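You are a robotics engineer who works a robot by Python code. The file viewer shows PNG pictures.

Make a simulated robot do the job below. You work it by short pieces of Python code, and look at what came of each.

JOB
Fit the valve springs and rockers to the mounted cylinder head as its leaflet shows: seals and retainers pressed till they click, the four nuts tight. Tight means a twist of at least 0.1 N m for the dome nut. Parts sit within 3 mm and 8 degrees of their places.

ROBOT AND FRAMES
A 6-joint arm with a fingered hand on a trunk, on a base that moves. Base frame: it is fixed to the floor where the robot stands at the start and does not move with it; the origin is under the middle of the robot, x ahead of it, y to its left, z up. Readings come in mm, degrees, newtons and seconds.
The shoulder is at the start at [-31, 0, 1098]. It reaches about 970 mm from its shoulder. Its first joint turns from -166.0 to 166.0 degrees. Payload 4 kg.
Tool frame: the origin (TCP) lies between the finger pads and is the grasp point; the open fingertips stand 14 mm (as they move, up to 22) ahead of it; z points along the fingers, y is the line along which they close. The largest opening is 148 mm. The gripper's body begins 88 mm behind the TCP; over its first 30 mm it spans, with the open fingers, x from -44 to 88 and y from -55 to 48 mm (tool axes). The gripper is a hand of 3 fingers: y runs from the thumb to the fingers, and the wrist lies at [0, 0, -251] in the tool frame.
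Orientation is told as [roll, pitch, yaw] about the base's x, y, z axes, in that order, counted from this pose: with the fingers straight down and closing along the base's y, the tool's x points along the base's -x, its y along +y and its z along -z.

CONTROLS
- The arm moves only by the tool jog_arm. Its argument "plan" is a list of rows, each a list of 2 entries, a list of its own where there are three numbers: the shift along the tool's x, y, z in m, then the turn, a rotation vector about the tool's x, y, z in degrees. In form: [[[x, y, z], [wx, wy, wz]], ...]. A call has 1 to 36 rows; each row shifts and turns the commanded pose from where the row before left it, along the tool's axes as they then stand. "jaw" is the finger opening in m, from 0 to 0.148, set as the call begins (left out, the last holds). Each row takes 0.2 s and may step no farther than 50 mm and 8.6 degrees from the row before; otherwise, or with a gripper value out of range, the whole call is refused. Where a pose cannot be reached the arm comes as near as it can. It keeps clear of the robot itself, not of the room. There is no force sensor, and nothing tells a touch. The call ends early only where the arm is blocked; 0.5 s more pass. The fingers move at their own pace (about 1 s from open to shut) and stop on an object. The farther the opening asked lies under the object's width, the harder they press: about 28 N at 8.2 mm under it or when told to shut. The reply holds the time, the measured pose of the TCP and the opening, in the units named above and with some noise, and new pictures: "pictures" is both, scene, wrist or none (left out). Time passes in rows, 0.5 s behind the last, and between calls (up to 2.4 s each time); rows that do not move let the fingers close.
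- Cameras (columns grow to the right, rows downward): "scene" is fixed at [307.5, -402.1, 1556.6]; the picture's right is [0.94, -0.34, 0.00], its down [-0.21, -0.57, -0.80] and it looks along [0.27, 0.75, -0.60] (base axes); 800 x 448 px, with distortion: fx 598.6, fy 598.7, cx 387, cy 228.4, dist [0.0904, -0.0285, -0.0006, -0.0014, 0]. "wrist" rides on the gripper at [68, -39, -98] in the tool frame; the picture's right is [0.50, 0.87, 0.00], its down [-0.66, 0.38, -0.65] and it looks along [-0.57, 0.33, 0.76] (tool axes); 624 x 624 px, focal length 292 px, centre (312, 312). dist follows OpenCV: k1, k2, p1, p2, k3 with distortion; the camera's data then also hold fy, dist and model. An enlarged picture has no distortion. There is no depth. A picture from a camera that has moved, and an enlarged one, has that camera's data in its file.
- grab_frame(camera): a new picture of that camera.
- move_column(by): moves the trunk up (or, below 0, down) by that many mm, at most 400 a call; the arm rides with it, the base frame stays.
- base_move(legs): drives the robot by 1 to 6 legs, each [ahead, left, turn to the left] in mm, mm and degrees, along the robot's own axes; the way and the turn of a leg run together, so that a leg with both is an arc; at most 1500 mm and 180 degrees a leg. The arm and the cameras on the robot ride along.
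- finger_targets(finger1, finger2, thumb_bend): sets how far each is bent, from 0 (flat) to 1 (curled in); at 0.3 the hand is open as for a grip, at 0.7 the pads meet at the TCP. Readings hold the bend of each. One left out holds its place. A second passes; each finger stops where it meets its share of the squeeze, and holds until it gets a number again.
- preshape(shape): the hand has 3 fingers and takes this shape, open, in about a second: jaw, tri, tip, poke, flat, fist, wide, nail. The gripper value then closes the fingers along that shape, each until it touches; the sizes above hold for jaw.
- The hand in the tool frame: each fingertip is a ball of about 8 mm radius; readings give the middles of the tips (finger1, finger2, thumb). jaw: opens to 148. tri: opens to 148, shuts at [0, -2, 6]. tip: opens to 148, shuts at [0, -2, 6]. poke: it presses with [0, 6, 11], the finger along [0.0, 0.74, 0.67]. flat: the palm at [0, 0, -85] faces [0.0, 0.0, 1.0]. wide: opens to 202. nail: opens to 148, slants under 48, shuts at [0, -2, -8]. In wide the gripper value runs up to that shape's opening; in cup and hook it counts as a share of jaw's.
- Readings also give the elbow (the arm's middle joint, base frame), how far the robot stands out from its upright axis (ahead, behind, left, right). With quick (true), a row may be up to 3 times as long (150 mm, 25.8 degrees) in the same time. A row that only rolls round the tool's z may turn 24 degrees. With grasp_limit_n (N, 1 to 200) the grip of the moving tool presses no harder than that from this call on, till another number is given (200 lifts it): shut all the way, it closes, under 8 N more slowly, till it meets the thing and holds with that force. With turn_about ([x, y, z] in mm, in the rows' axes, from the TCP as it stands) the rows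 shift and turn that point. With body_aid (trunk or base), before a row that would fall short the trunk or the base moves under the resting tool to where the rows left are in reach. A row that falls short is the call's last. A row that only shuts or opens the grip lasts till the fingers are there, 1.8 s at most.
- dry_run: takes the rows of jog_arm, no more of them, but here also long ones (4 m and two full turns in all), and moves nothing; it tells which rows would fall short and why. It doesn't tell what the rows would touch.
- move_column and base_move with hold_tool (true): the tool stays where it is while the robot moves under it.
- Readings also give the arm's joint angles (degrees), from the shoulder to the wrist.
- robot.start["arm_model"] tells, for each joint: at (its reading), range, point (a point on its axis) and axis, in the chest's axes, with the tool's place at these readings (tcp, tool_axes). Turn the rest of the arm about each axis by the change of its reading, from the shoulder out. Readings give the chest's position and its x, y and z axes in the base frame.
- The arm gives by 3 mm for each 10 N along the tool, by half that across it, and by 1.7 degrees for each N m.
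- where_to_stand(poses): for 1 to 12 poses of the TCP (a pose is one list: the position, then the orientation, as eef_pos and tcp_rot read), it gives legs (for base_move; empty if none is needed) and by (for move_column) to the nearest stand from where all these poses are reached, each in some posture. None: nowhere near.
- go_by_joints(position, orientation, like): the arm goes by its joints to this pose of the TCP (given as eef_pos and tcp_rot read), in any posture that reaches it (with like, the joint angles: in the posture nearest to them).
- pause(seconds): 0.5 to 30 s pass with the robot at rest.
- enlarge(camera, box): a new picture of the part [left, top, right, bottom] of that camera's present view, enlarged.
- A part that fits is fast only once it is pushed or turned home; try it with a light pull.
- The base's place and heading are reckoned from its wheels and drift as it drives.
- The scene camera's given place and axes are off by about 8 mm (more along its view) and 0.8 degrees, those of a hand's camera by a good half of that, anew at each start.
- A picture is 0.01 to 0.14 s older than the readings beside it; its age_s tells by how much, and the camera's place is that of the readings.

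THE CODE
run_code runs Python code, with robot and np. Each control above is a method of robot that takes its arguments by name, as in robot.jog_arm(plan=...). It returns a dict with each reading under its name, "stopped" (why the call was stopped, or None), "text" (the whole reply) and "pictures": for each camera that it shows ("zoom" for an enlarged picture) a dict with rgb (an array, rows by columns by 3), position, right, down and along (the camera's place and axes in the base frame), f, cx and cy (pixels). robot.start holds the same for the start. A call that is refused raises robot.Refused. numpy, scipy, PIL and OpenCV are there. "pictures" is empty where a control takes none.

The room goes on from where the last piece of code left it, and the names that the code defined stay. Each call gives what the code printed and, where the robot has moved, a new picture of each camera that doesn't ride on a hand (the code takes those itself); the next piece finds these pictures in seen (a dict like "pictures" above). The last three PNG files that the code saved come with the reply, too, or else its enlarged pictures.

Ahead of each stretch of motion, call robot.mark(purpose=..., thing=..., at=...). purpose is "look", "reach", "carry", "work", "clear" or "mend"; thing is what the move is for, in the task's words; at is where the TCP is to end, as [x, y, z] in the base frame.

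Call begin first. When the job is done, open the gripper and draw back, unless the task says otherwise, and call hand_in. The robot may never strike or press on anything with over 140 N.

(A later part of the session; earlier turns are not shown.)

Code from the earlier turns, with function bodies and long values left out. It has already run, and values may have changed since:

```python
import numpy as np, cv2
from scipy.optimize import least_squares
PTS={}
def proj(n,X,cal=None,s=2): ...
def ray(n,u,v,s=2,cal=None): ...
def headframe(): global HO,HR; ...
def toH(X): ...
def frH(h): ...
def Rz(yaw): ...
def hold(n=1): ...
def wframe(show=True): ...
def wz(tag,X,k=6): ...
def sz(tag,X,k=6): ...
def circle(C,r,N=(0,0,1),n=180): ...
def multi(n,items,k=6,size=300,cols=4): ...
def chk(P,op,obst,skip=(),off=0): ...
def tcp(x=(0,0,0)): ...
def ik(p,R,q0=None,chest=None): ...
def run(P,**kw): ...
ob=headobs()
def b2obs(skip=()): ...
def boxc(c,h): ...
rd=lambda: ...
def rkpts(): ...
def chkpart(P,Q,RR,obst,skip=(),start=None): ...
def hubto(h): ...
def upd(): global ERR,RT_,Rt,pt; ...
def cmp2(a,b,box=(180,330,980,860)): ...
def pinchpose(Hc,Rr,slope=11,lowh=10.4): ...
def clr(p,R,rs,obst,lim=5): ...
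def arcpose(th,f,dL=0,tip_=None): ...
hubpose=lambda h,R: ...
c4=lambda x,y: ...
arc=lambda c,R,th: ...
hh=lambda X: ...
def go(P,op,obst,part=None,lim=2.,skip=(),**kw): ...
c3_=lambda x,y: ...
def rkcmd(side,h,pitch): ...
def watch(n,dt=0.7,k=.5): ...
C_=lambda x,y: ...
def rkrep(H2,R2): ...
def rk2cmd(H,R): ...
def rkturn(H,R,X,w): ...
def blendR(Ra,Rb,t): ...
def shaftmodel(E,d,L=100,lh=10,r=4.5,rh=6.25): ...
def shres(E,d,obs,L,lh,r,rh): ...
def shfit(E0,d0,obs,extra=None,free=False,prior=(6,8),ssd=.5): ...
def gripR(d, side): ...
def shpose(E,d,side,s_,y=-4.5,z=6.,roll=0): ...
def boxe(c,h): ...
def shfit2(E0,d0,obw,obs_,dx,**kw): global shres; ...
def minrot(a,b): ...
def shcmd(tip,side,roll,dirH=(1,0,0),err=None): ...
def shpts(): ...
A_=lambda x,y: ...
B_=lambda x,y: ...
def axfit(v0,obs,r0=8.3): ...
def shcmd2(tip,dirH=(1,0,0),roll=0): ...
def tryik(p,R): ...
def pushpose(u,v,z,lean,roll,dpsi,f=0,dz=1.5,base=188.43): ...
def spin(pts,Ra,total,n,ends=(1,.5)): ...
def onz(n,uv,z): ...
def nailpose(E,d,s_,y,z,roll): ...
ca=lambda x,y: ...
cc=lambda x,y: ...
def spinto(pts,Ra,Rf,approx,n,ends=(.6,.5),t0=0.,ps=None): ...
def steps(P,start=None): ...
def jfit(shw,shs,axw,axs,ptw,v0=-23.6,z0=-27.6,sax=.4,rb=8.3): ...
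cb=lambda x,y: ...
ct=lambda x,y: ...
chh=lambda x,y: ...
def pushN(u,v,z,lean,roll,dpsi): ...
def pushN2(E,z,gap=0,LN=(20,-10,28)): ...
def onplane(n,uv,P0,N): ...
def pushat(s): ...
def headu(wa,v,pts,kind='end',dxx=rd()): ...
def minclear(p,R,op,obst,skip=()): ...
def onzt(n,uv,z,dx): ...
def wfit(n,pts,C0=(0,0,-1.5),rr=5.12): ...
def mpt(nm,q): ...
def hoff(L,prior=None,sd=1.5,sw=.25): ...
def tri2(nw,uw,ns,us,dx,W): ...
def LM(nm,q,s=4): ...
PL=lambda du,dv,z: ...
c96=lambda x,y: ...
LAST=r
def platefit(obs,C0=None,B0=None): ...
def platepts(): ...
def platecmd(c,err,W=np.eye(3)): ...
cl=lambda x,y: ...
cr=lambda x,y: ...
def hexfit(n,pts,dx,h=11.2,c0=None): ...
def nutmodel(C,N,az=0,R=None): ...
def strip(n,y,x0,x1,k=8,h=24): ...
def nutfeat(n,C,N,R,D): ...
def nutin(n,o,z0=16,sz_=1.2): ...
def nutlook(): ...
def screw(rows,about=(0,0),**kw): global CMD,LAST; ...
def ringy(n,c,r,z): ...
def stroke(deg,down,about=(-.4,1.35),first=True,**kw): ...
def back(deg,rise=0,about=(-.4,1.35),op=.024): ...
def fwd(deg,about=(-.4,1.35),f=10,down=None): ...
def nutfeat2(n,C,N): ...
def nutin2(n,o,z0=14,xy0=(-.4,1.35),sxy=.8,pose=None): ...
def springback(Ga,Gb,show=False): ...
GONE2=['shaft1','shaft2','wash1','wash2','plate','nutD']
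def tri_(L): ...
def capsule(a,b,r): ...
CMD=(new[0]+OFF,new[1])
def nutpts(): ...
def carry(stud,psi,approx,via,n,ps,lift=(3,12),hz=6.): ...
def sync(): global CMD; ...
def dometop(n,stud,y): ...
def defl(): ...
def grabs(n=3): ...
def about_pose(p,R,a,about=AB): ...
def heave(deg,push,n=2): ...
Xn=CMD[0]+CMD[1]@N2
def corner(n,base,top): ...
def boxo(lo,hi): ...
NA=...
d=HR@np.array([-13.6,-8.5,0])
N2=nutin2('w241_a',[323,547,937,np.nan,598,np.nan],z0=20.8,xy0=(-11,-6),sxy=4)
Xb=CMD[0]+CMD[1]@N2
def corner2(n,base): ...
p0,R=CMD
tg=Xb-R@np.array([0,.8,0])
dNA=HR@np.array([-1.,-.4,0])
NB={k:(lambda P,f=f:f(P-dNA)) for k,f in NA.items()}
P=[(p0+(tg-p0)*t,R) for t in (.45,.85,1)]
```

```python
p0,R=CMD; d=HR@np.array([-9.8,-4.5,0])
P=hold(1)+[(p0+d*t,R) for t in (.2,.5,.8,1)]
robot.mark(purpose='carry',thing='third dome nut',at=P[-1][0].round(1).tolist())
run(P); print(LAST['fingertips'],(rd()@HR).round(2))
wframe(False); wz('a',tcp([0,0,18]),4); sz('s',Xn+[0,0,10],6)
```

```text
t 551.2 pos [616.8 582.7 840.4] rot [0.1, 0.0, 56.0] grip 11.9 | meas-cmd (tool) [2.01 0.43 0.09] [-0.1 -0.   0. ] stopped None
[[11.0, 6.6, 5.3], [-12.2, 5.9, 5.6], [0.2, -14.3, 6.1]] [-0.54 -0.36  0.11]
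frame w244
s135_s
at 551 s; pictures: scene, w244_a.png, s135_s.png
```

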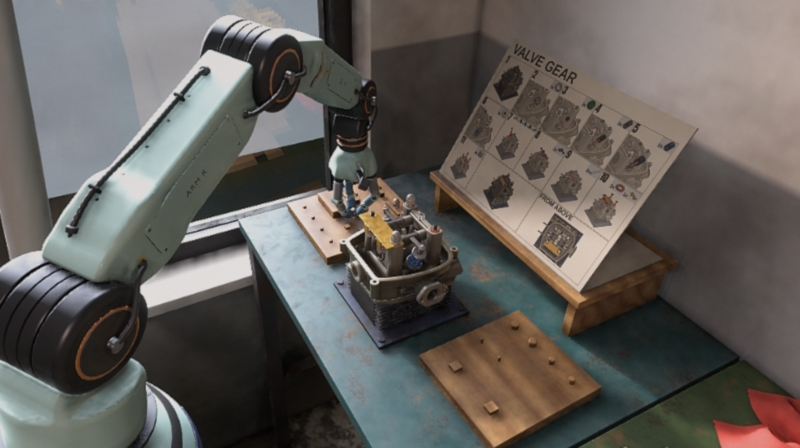

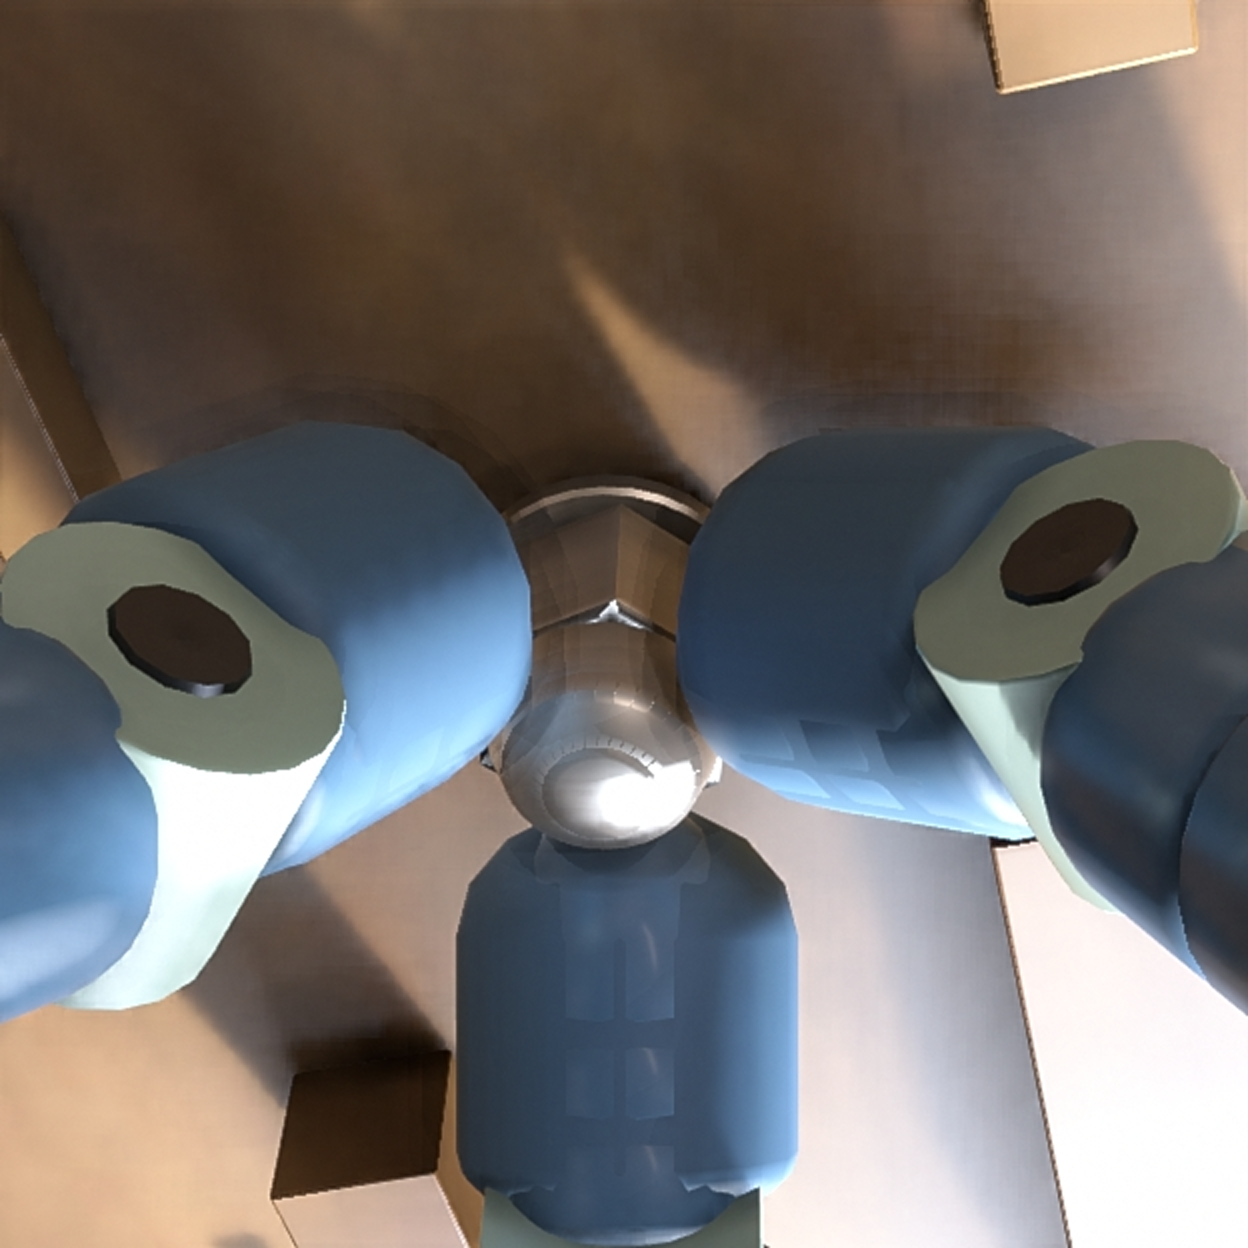

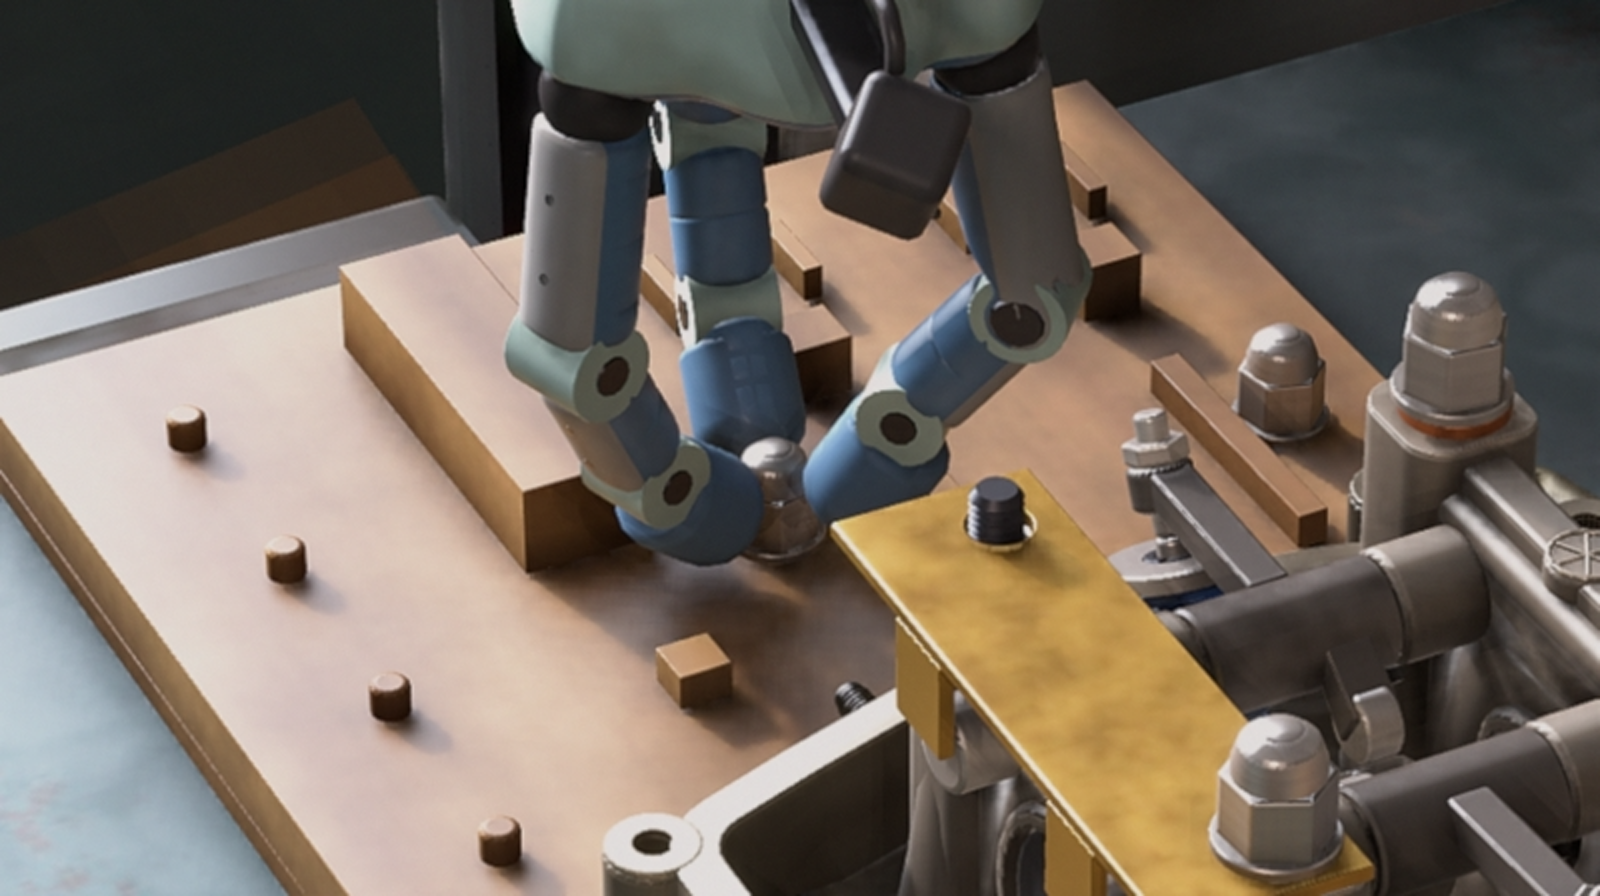

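```python
N2=nutin2('w244_a',[487,720,848,np.nan,np.nan,474],z0=20.8,xy0=(-1,.3),sxy=1.5)
Xb=CMD[0]+CMD[1]@N2; print(toH(Xb)); B_=corner2('w244_a',(449,1051))
dNA=B_-frH([51.3,285.4,-163.8]); NB={k:(lambda P,f=f:f(P-dNA)) for k,f in NA.items()}
for ps in range(400,440,4):
    R=Rz(ps); p=Xb-R@np.array([-.2,1.0,15.2]); print(ps,{k:minclear(p,R,23,{k:NB[k]})[0] for k in NB})
```

```text
nut base in tool [-1.04 -0.38 20.96] sd [0.26 0.13 0.4 ] res [-0.3  0.3 -0.2  0.   0.   0.2]
[  29.58  250.86 -163.78]
[  50.2  285.  -163.8]
400 {'rest': 1.7, 'bar': 7.5, 'adj': 2.9}
404 {'rest': 3.5, 'bar': 6.3, 'adj': 3.4}
408 {'rest': 4.9, 'bar': 5.2, 'adj': 4.4}
412 {'rest': 6.2, 'bar': 4.1, 'adj': 5.6}
416 {'rest': 7.5, 'bar': 3.2, 'adj': 7.2}
420 {'rest': 8.9, 'bar': 2.3, 'adj': 8.9}
424 {'rest': 10.2, 'bar': 1.5, 'adj': 10.7}
428 {'rest': 11.4, 'bar': 0.8, 'adj': 12.6}
432 {'rest': 10.9, 'bar': 0.2, 'adj': 14.5}
436 {'rest': 8.7, 'bar': -0.3, 'adj': 16.3}
at 551 s; pictures: none, as the robot has not moved
```

```python
Rf=Rz(420); tgt=Xb-Rf@np.array([-.2,.8,15.3]); p0,Ra=CMD
P=hold(1)+[(tgt+[0,0,3],blendR(Ra,Rf,.7)),(tgt,Rf)]
robot.mark(purpose='reach',thing='third dome nut',at=tgt.round(1).tolist())
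go(P,23,NB,jaw=0.023,lim=1.5); print((rd()@HR).round(2),LAST['fingertips'])
wframe(False); wz('a',tcp([0,0,14]),5)
```

```text
rows 3 least clearance (2.5, 'bar:f2.0', 2)
t 552.9 pos [618.7 581.1 834.2] rot [0.1, 0.0, 60.3] grip 22.2 | meas-cmd (tool) [ 3.23 -0.63  0.62] [-0.1  0.  -0.3] stopped None
[-0.38 -2.08 -0.42] [[16.5, 10.8, 6.6], [-16.5, 9.0, 6.1], [0.9, -18.4, 6.6]]
frame w245
at 553 s; pictures: scene, w245_a.png
```

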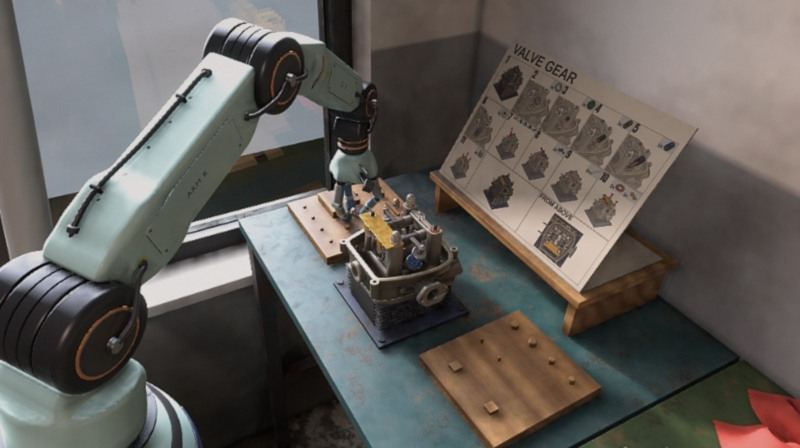

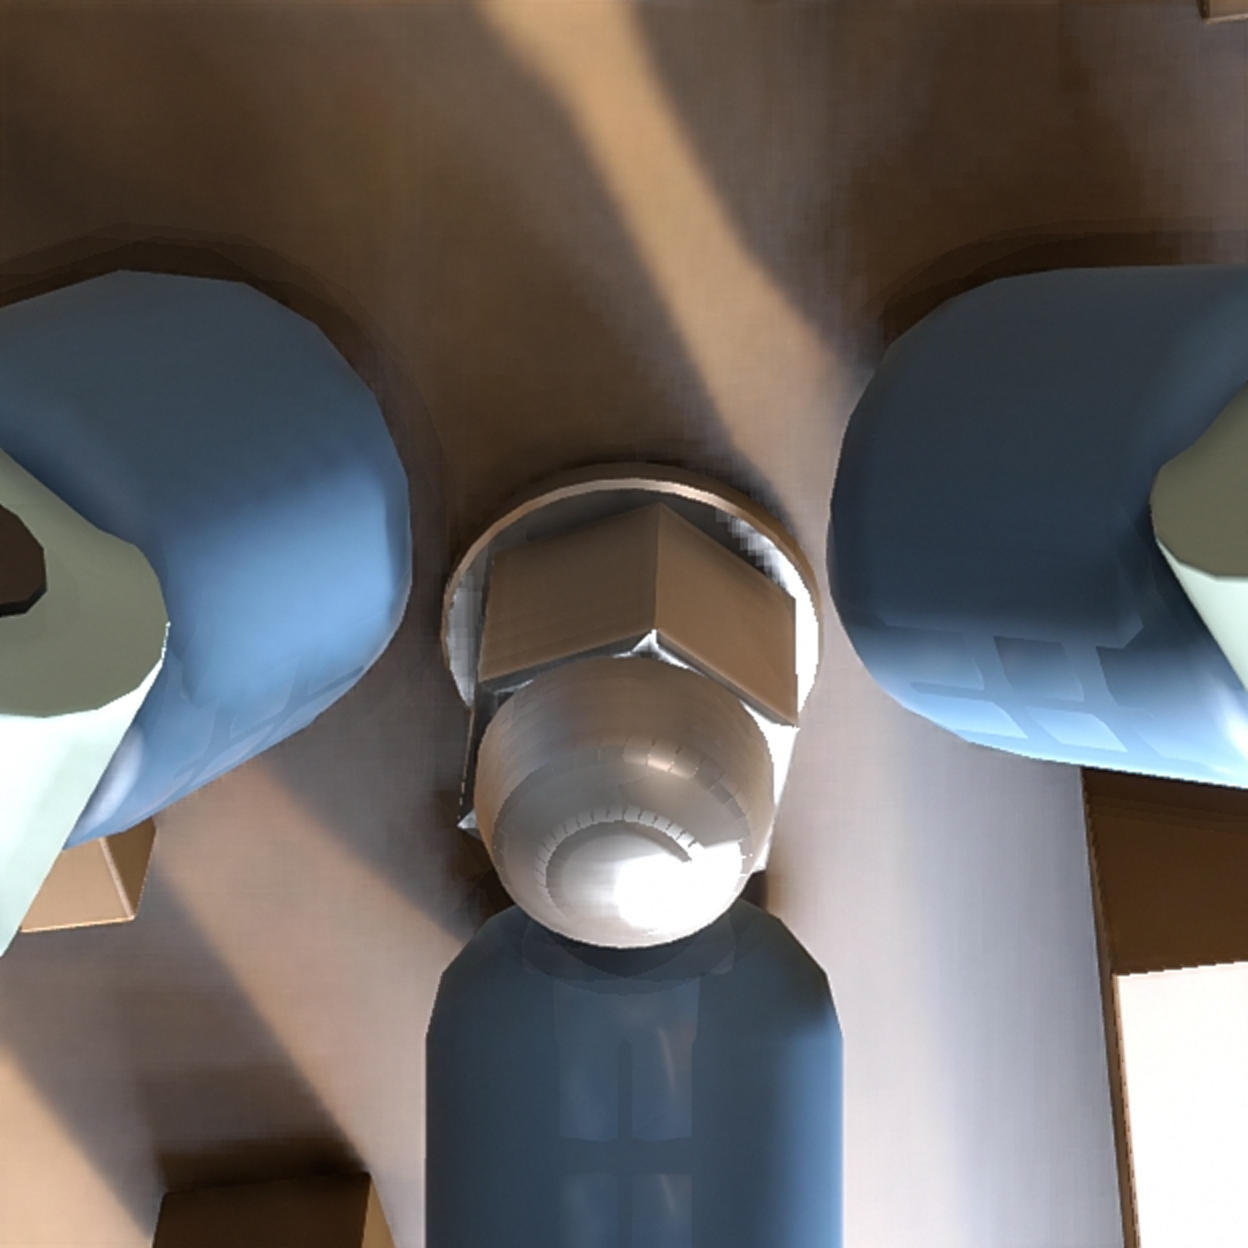

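```python
N2=nutin2('w245_a',[474,775,949,441,824,462],z0=15.3)
run(hold(4),jaw=0,grasp_limit_n=10); print(LAST['fingertips'],(rd()@HR).round(2))
wframe(False); wz('a',tcp([0,0,14]),5)
GONE2.append('nutA'); B2={**ob,**b2obs(tuple(GONE2)),'rest':NB['rest']}
P=carry('studNL',110,-50,[(22,240,-62),(2,190,8),(-22,115,42),(-35,58,38)],14,[0,.2,.43,.66,.86,1],lift=(3,12,30))
steps(P); print(np.array([toH(p) for p,R in P]).round(0).tolist())
chk(P[1:],10,B2,('board2',)); chkpart(P[1:],*nutpts(),B2,('board2',),start=P[0]); print(ik(*P[-1],q0=[-20,20,0,100,0,50,-160]))
```

```text
nut base in tool [-0.92  0.97 15.29] sd [0.17 0.09 0.25] res [-0.   0.1 -1.9 -2.6  2.6  1.9]
t 554.2 pos [618.7 583.1 833.9] rot [0.1, 0.0, 60.3] grip 13.0 | meas-cmd (tool) [1.5  0.37 0.92] [-0.1  0.  -0.3] stopped None
[[11.5, 6.4, 4.8], [-11.3, 5.3, 4.6], [0.9, -11.7, 5.9]] [-0.08 -0.1  -0.72]
frame w246
[[30.0, 250.0, -145.0], [30.0, 250.0, -136.0], [30.0, 250.0, -118.0], [29.0, 251.0, -103.0], [26.0, 247.0, -81.0], [21.0, 239.0, -59.0], [16.0, 226.0, -35.0], [9.0, 209.0, -11.0], [1.0, 188.0, 9.0], [-7.0, 165.0, 25.0], [-15.0, 139.0, 36.0], [-22.0, 114.0, 42.0], [-28.0, 91.0, 44.0], [-33.0, 69.0, 41.0], [-36.0, 53.0, 35.0], [-36.0, 43.0, 26.0], [-36.0, 40.0, 20.0]]
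rows 16 least clearance (8.2, 'rest:f0.0', 0)
part clearance (7.8, 'studNL', 15)
(array([ -30.5,   15.2,    0. ,  102.7,   -5.6,   54.5, -166.3]), 0.0)
at 554 s; pictures: scene, w246_a.png
```

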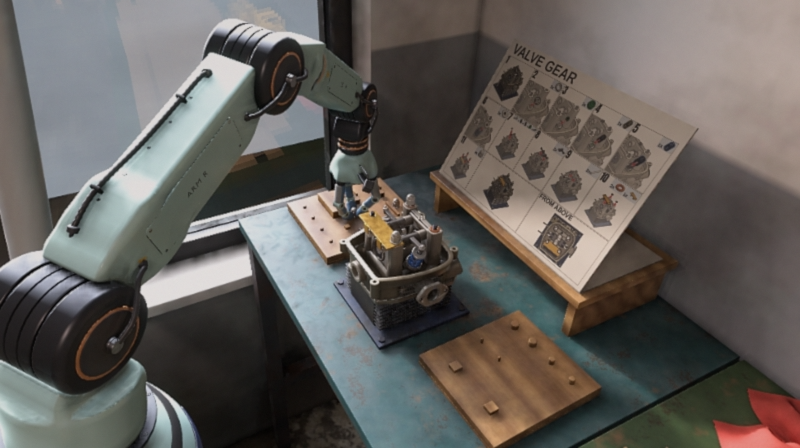

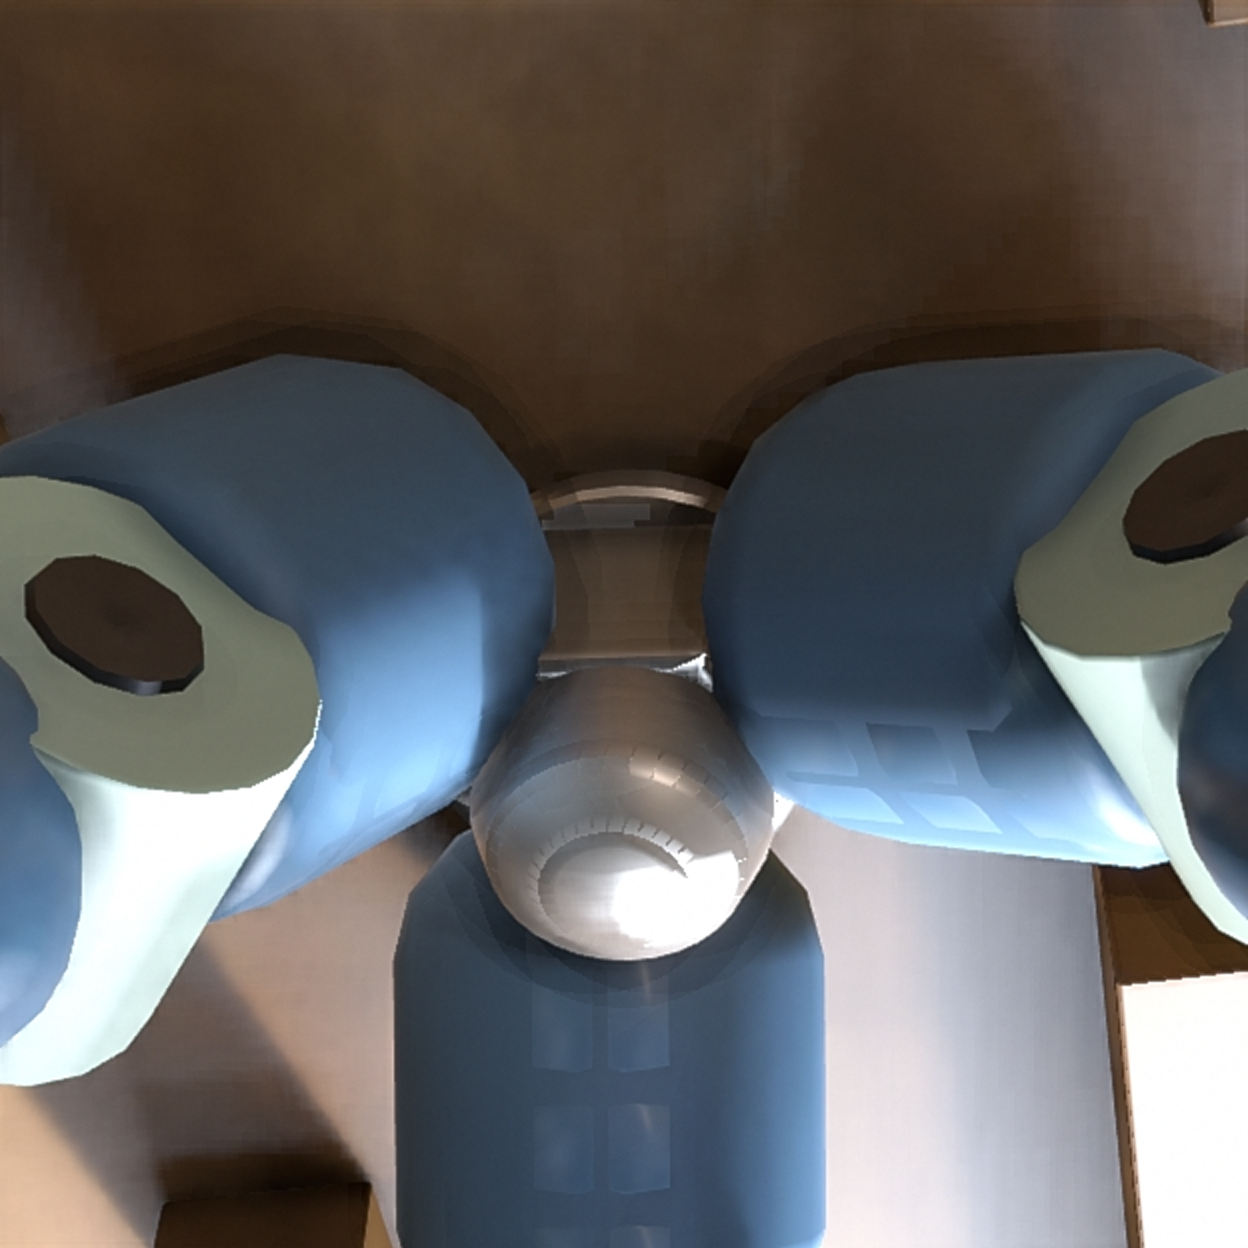

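```python
cor=HR@np.array([-.5,1.3,-1.5]); n_=len(P)
P=[(p+cor*np.clip((i-n_+6)/5,0,1),R) for i,(p,R) in enumerate(P)]
robot.mark(purpose='carry',thing='third dome nut',at=P[-1][0].round(1).tolist())
run(P); print(LAST['fingertips'],(rd()@HR).round(2),LAST['joint angles'])
wframe(True); wz('a',tcp([0,0,14]),5)
multi('wrist',[(k,PTS[k]) for k in ('studFR','star','earNR')],k=5,size=500,cols=3)
```

```text
t 558.1 pos [ 582.9  367.8 1001.5] rot [0.4, 0.3, 109.9] grip 12.7 | meas-cmd (tool) [-0.59  1.72  0.21] [-0.4  0.3  0.1] stopped None
[[11.5, 6.4, 4.8], [-11.5, 5.7, 5.2], [0.9, -11.7, 5.9]] [-0.67  1.08 -0.01] [-30.7, 15.6, 0.0, 102.6, -5.8, 54.5, -166.1]
frame w247
at 558 s; pictures: scene, w247.png, w247_a.png, multi.png
```

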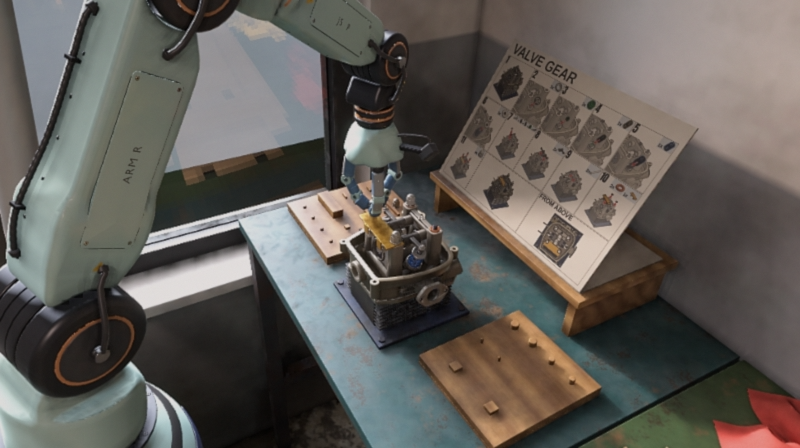

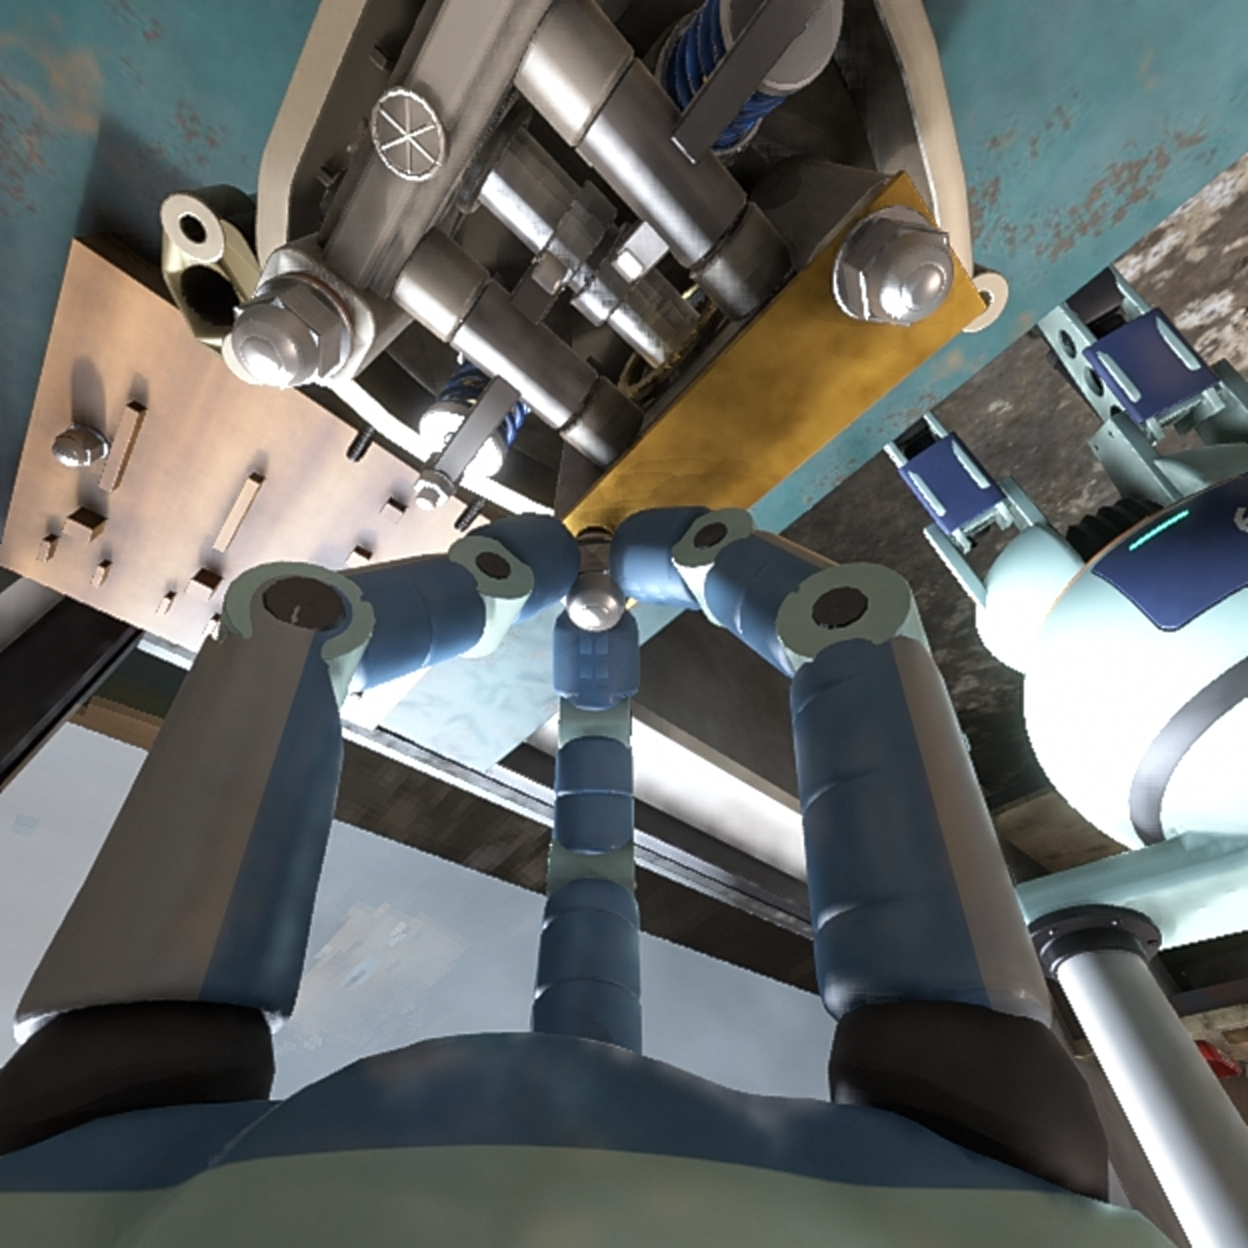

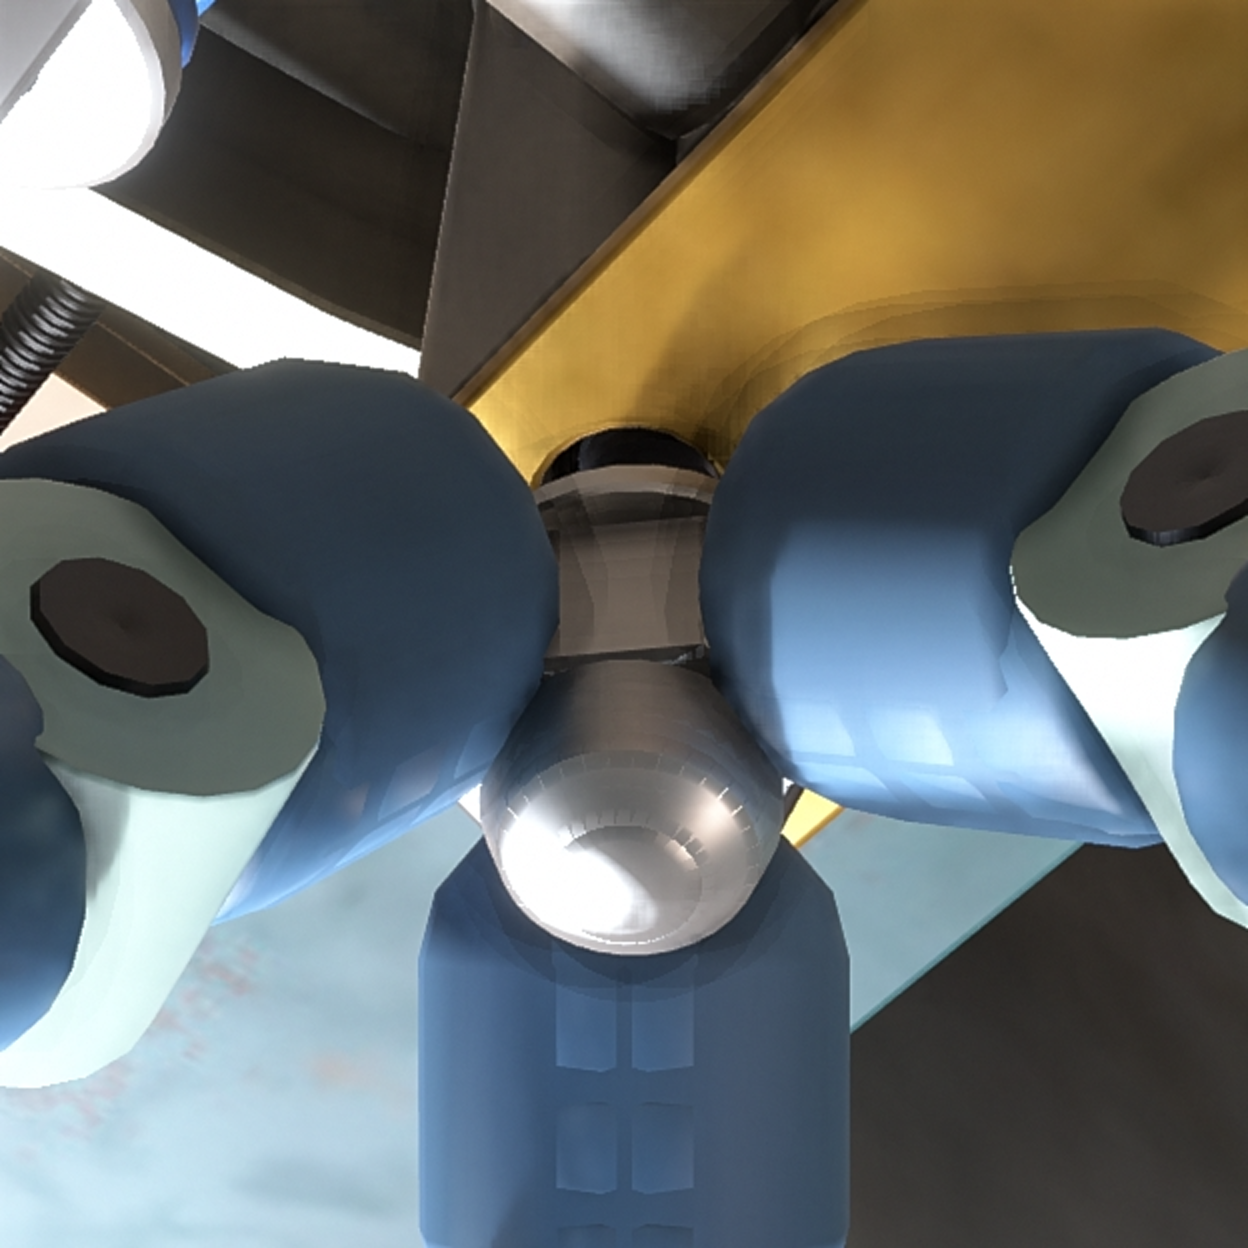

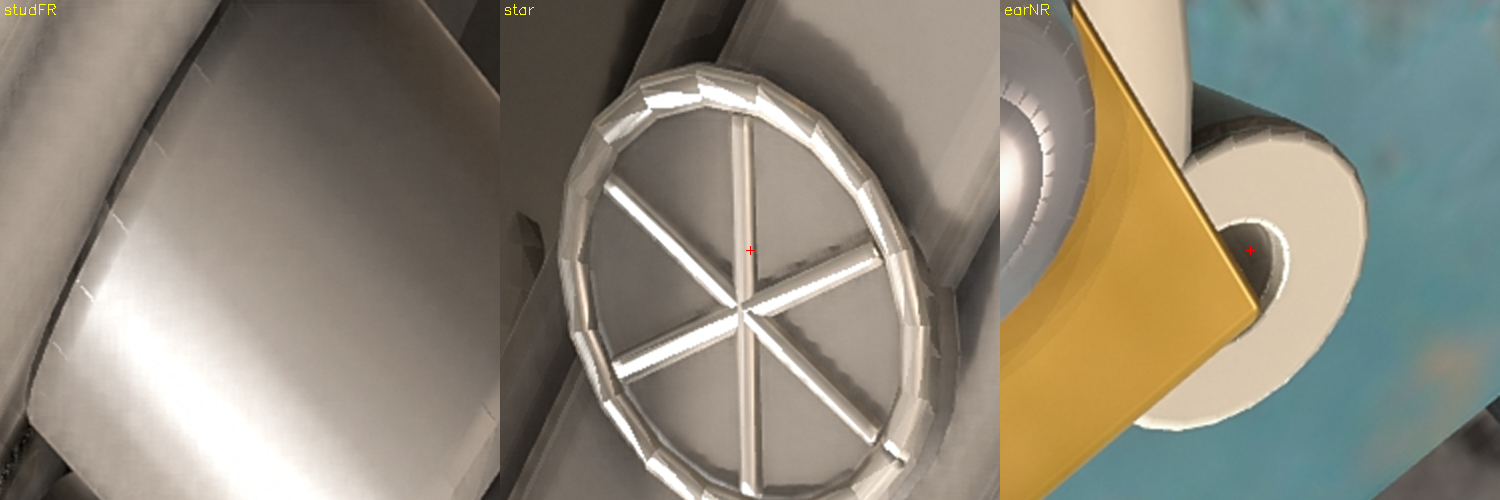

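```python
NIN=nutin('w247_a',[481,784,955,652,522,464],z0=14.3)
PTS['capNR']=frH([-37.03,-40.03,-7.0+18.3]); PTS['capFL']=frH([37.04,40.02,-7.0+18.3])
multi('wrist',[(k,PTS[k]) for k in ('capNR','star','capFL','earNR')],k=5,size=400,cols=4)
```

```text
nut base in tool [ 0.24  0.78 13.64] tilt [-0.3  0.2] sd [0.24 0.27 0.3  0.79 1.25] res [-1.1  1.1 -1.1  0.4  1.  -0.4]
at 558 s; pictures: multi.png
```

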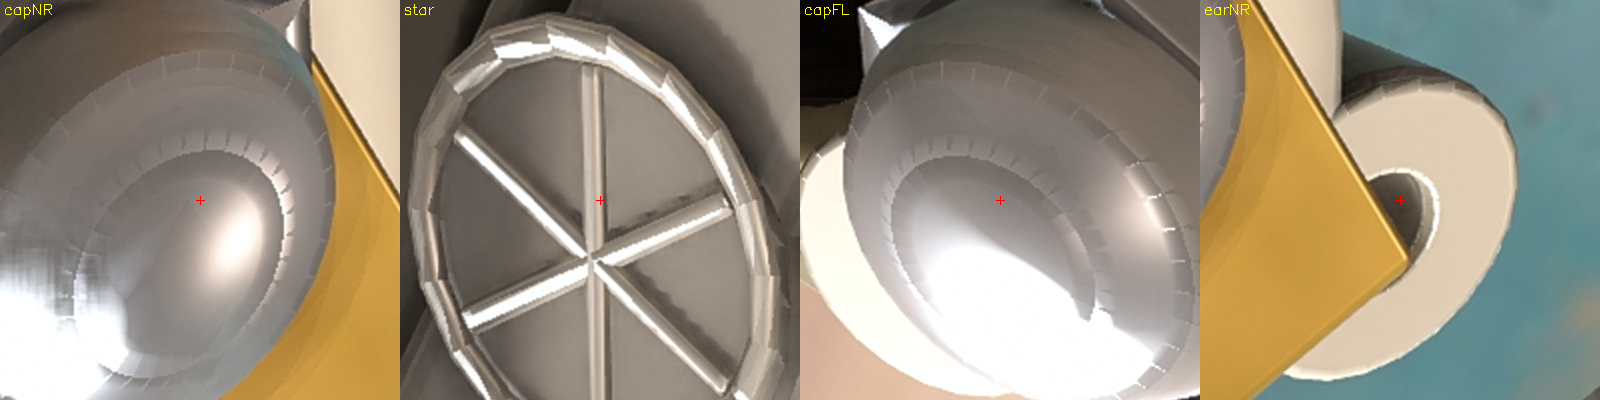

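```python
dx,W=hoff([LM('capNR',(179,265),5),LM('star',(592,261)),LM('capFL',(993,260),6),LM('earNR',(1383,232),5)])
Xn=CMD[0]+dx+W@CMD[1]@NIN; print(toH(Xn),toH(PTS['studNL']))
```

```text
hand offset (H) [ 0.77 -1.47 -0.69] turn [-0.01  0.18  0.02] sd [0.11 0.13 0.27] res [ 0.  -0.4 -0.3  0.1  0.4 -0.3  0.2  0.4]
[-36.29  39.44   4.08] [-37.15  40.13  -0.1 ]
at 558 s; pictures: none, as the robot has not moved
```

```python
d=HR@np.array([-.8,.65,0]); p=CMD[0]+d
robot.mark(purpose='carry',thing='third dome nut',at=(p-[0,0,7]).round(1).tolist())
run([(p-[0,0,h_],CMD[1]) for h_ in (2.5,5,7.1)]); print((rd()@HR).round(2),LAST['fingertips'])
wframe(False); wz('a',tcp([0,0,14]),5)
multi('wrist',[(k,PTS[k]) for k in ('capNR','star','capFL')],k=5,size=400,cols=3)
```

```text
t 558.9 pos [584.4 367.2 995.7] rot [-0.1, -0.3, 110.1] grip 12.7 | meas-cmd (tool) [ 1.28 -0.14 -1.09] [ 0.1 -0.3 -0.1] stopped None
[ 1.53 -0.39  1.29] [[11.5, 6.4, 4.8], [-11.5, 5.7, 5.2], [0.9, -11.7, 5.9]]
frame w248
at 559 s; pictures: scene, w248_a.png, multi.png
```

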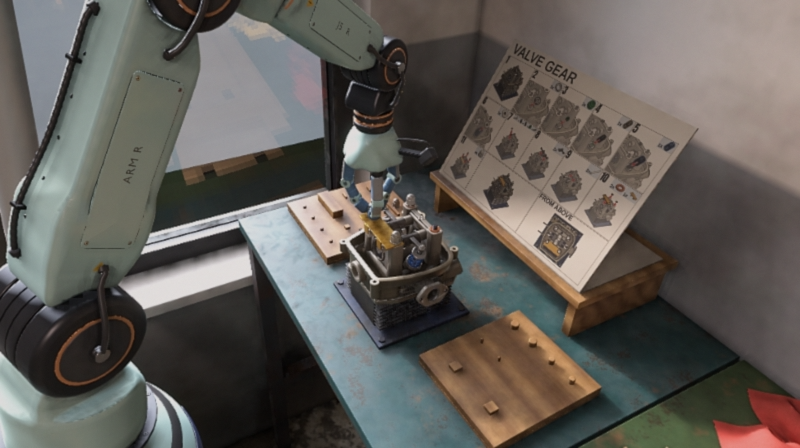

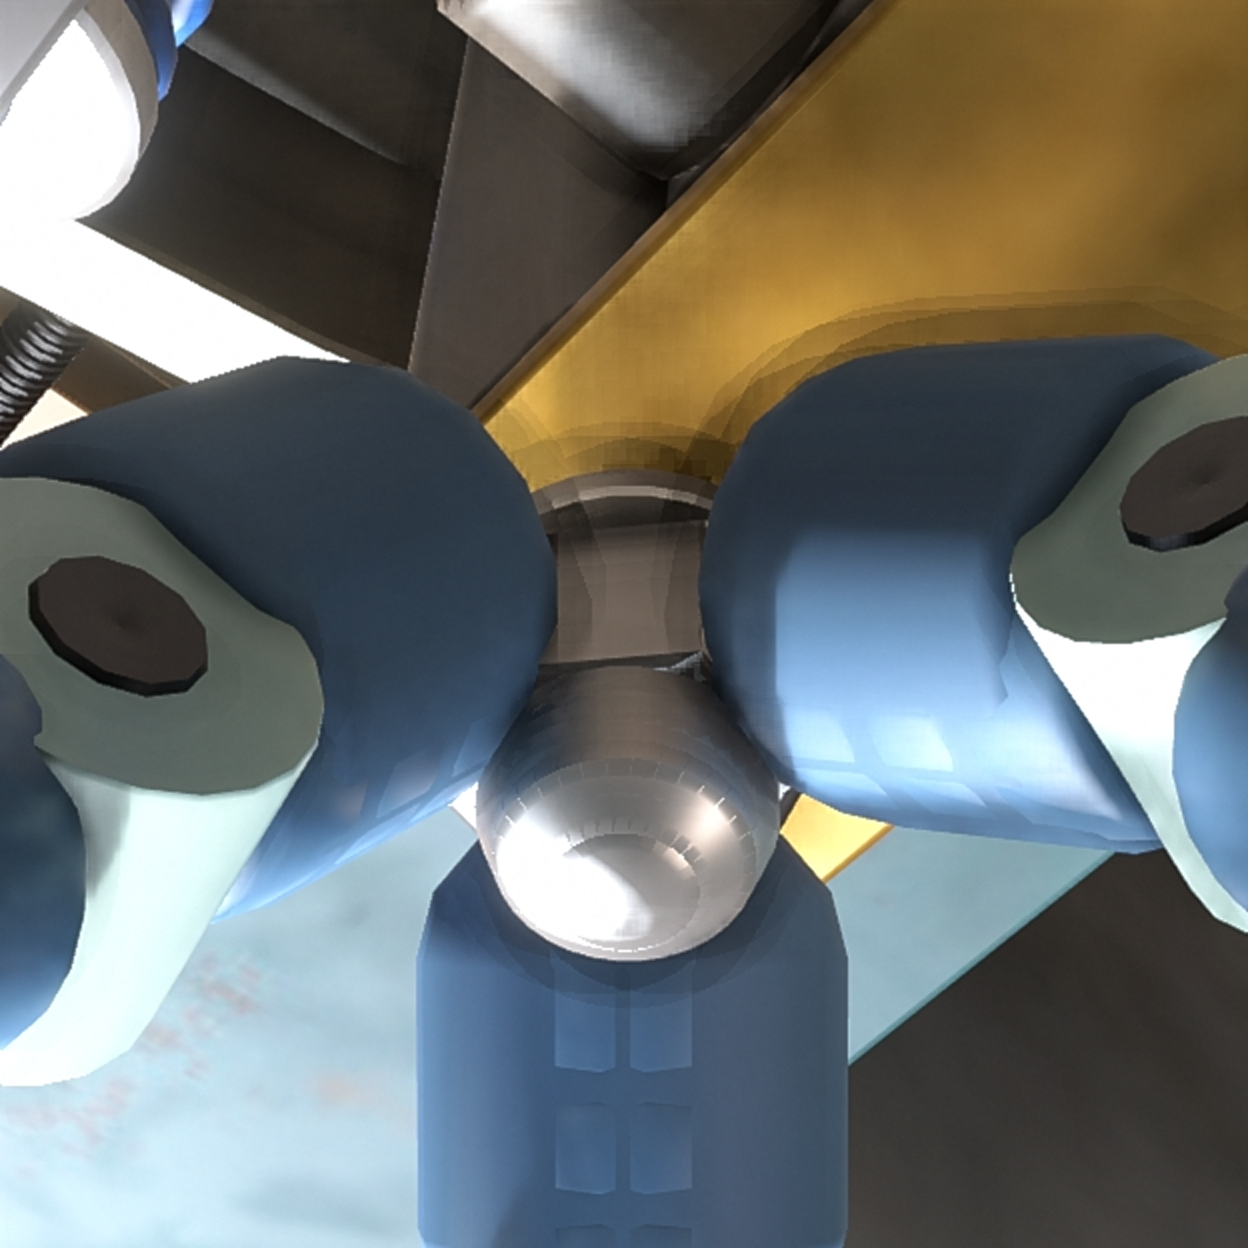

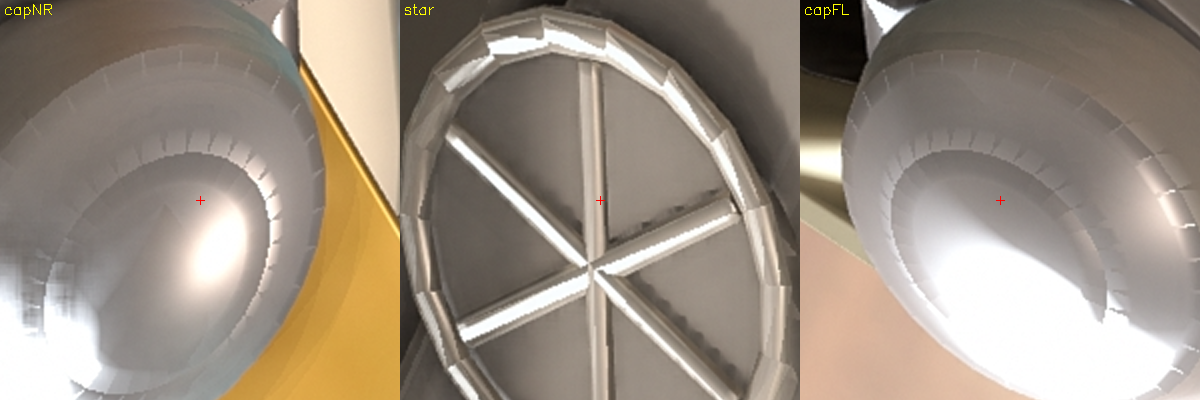

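```python
NIN=nutin('w248_a',[476,780,962,658,527,470],z0=13.8)
dx,W=hoff([LM('capNR',(158,275),5),LM('star',(592,270)),LM('capFL',(998,260),6)])
Xn=CMD[0]+dx+W@CMD[1]@NIN; print(toH(Xn),toH(PTS['studNL']))
```

```text
nut base in tool [ 0.18  0.64 13.14] tilt [-0.2  0.1] sd [0.24 0.27 0.3  0.79 1.25] res [-1.1  1.1 -1.1  0.4  1.5 -0.9]
hand offset (H) [ 0.62 -1.83 -0.11] turn [0.05 0.09 0.11] sd [0.11 0.12 0.3 ] res [ 0.1 -0.2 -0.1  0.3  0.1 -0.3]
[-37.09  39.83  -1.95] [-37.15  40.13  -0.1 ]
at 559 s; pictures: none, as the robot has not moved
```

```python
robot.mark(purpose='work',thing='third dome nut',at=(CMD[0]-[0,0,4]).round(1).tolist())
sync(); AB=(.15,.8)
stroke(334,1.0,about=AB,first=False); sync()
wframe(False); wz('a',tcp([0,0,14]),5); sz('s',PTS['studNL']+[0,0,8],6)
```

```text
drift [ 0.02  0.05 -0.09] CMD [-37.08  42.    11.21]
t 562.1 stopped None rd [ 1.25 -1.17  0.68] rot err [-0.02 -0.12  0.27] j7 168.2 tips [[11.5, 6.4, 4.8], [-11.5, 5.7, 5.2], [0.9, -11.7, 5.9]]
   drift [-0.01 -0.02 -0.34] CMD [-37.3   42.28   9.87]
frame w249
s136_s
at 562 s; pictures: scene, w249_a.png, s136_s.png
```

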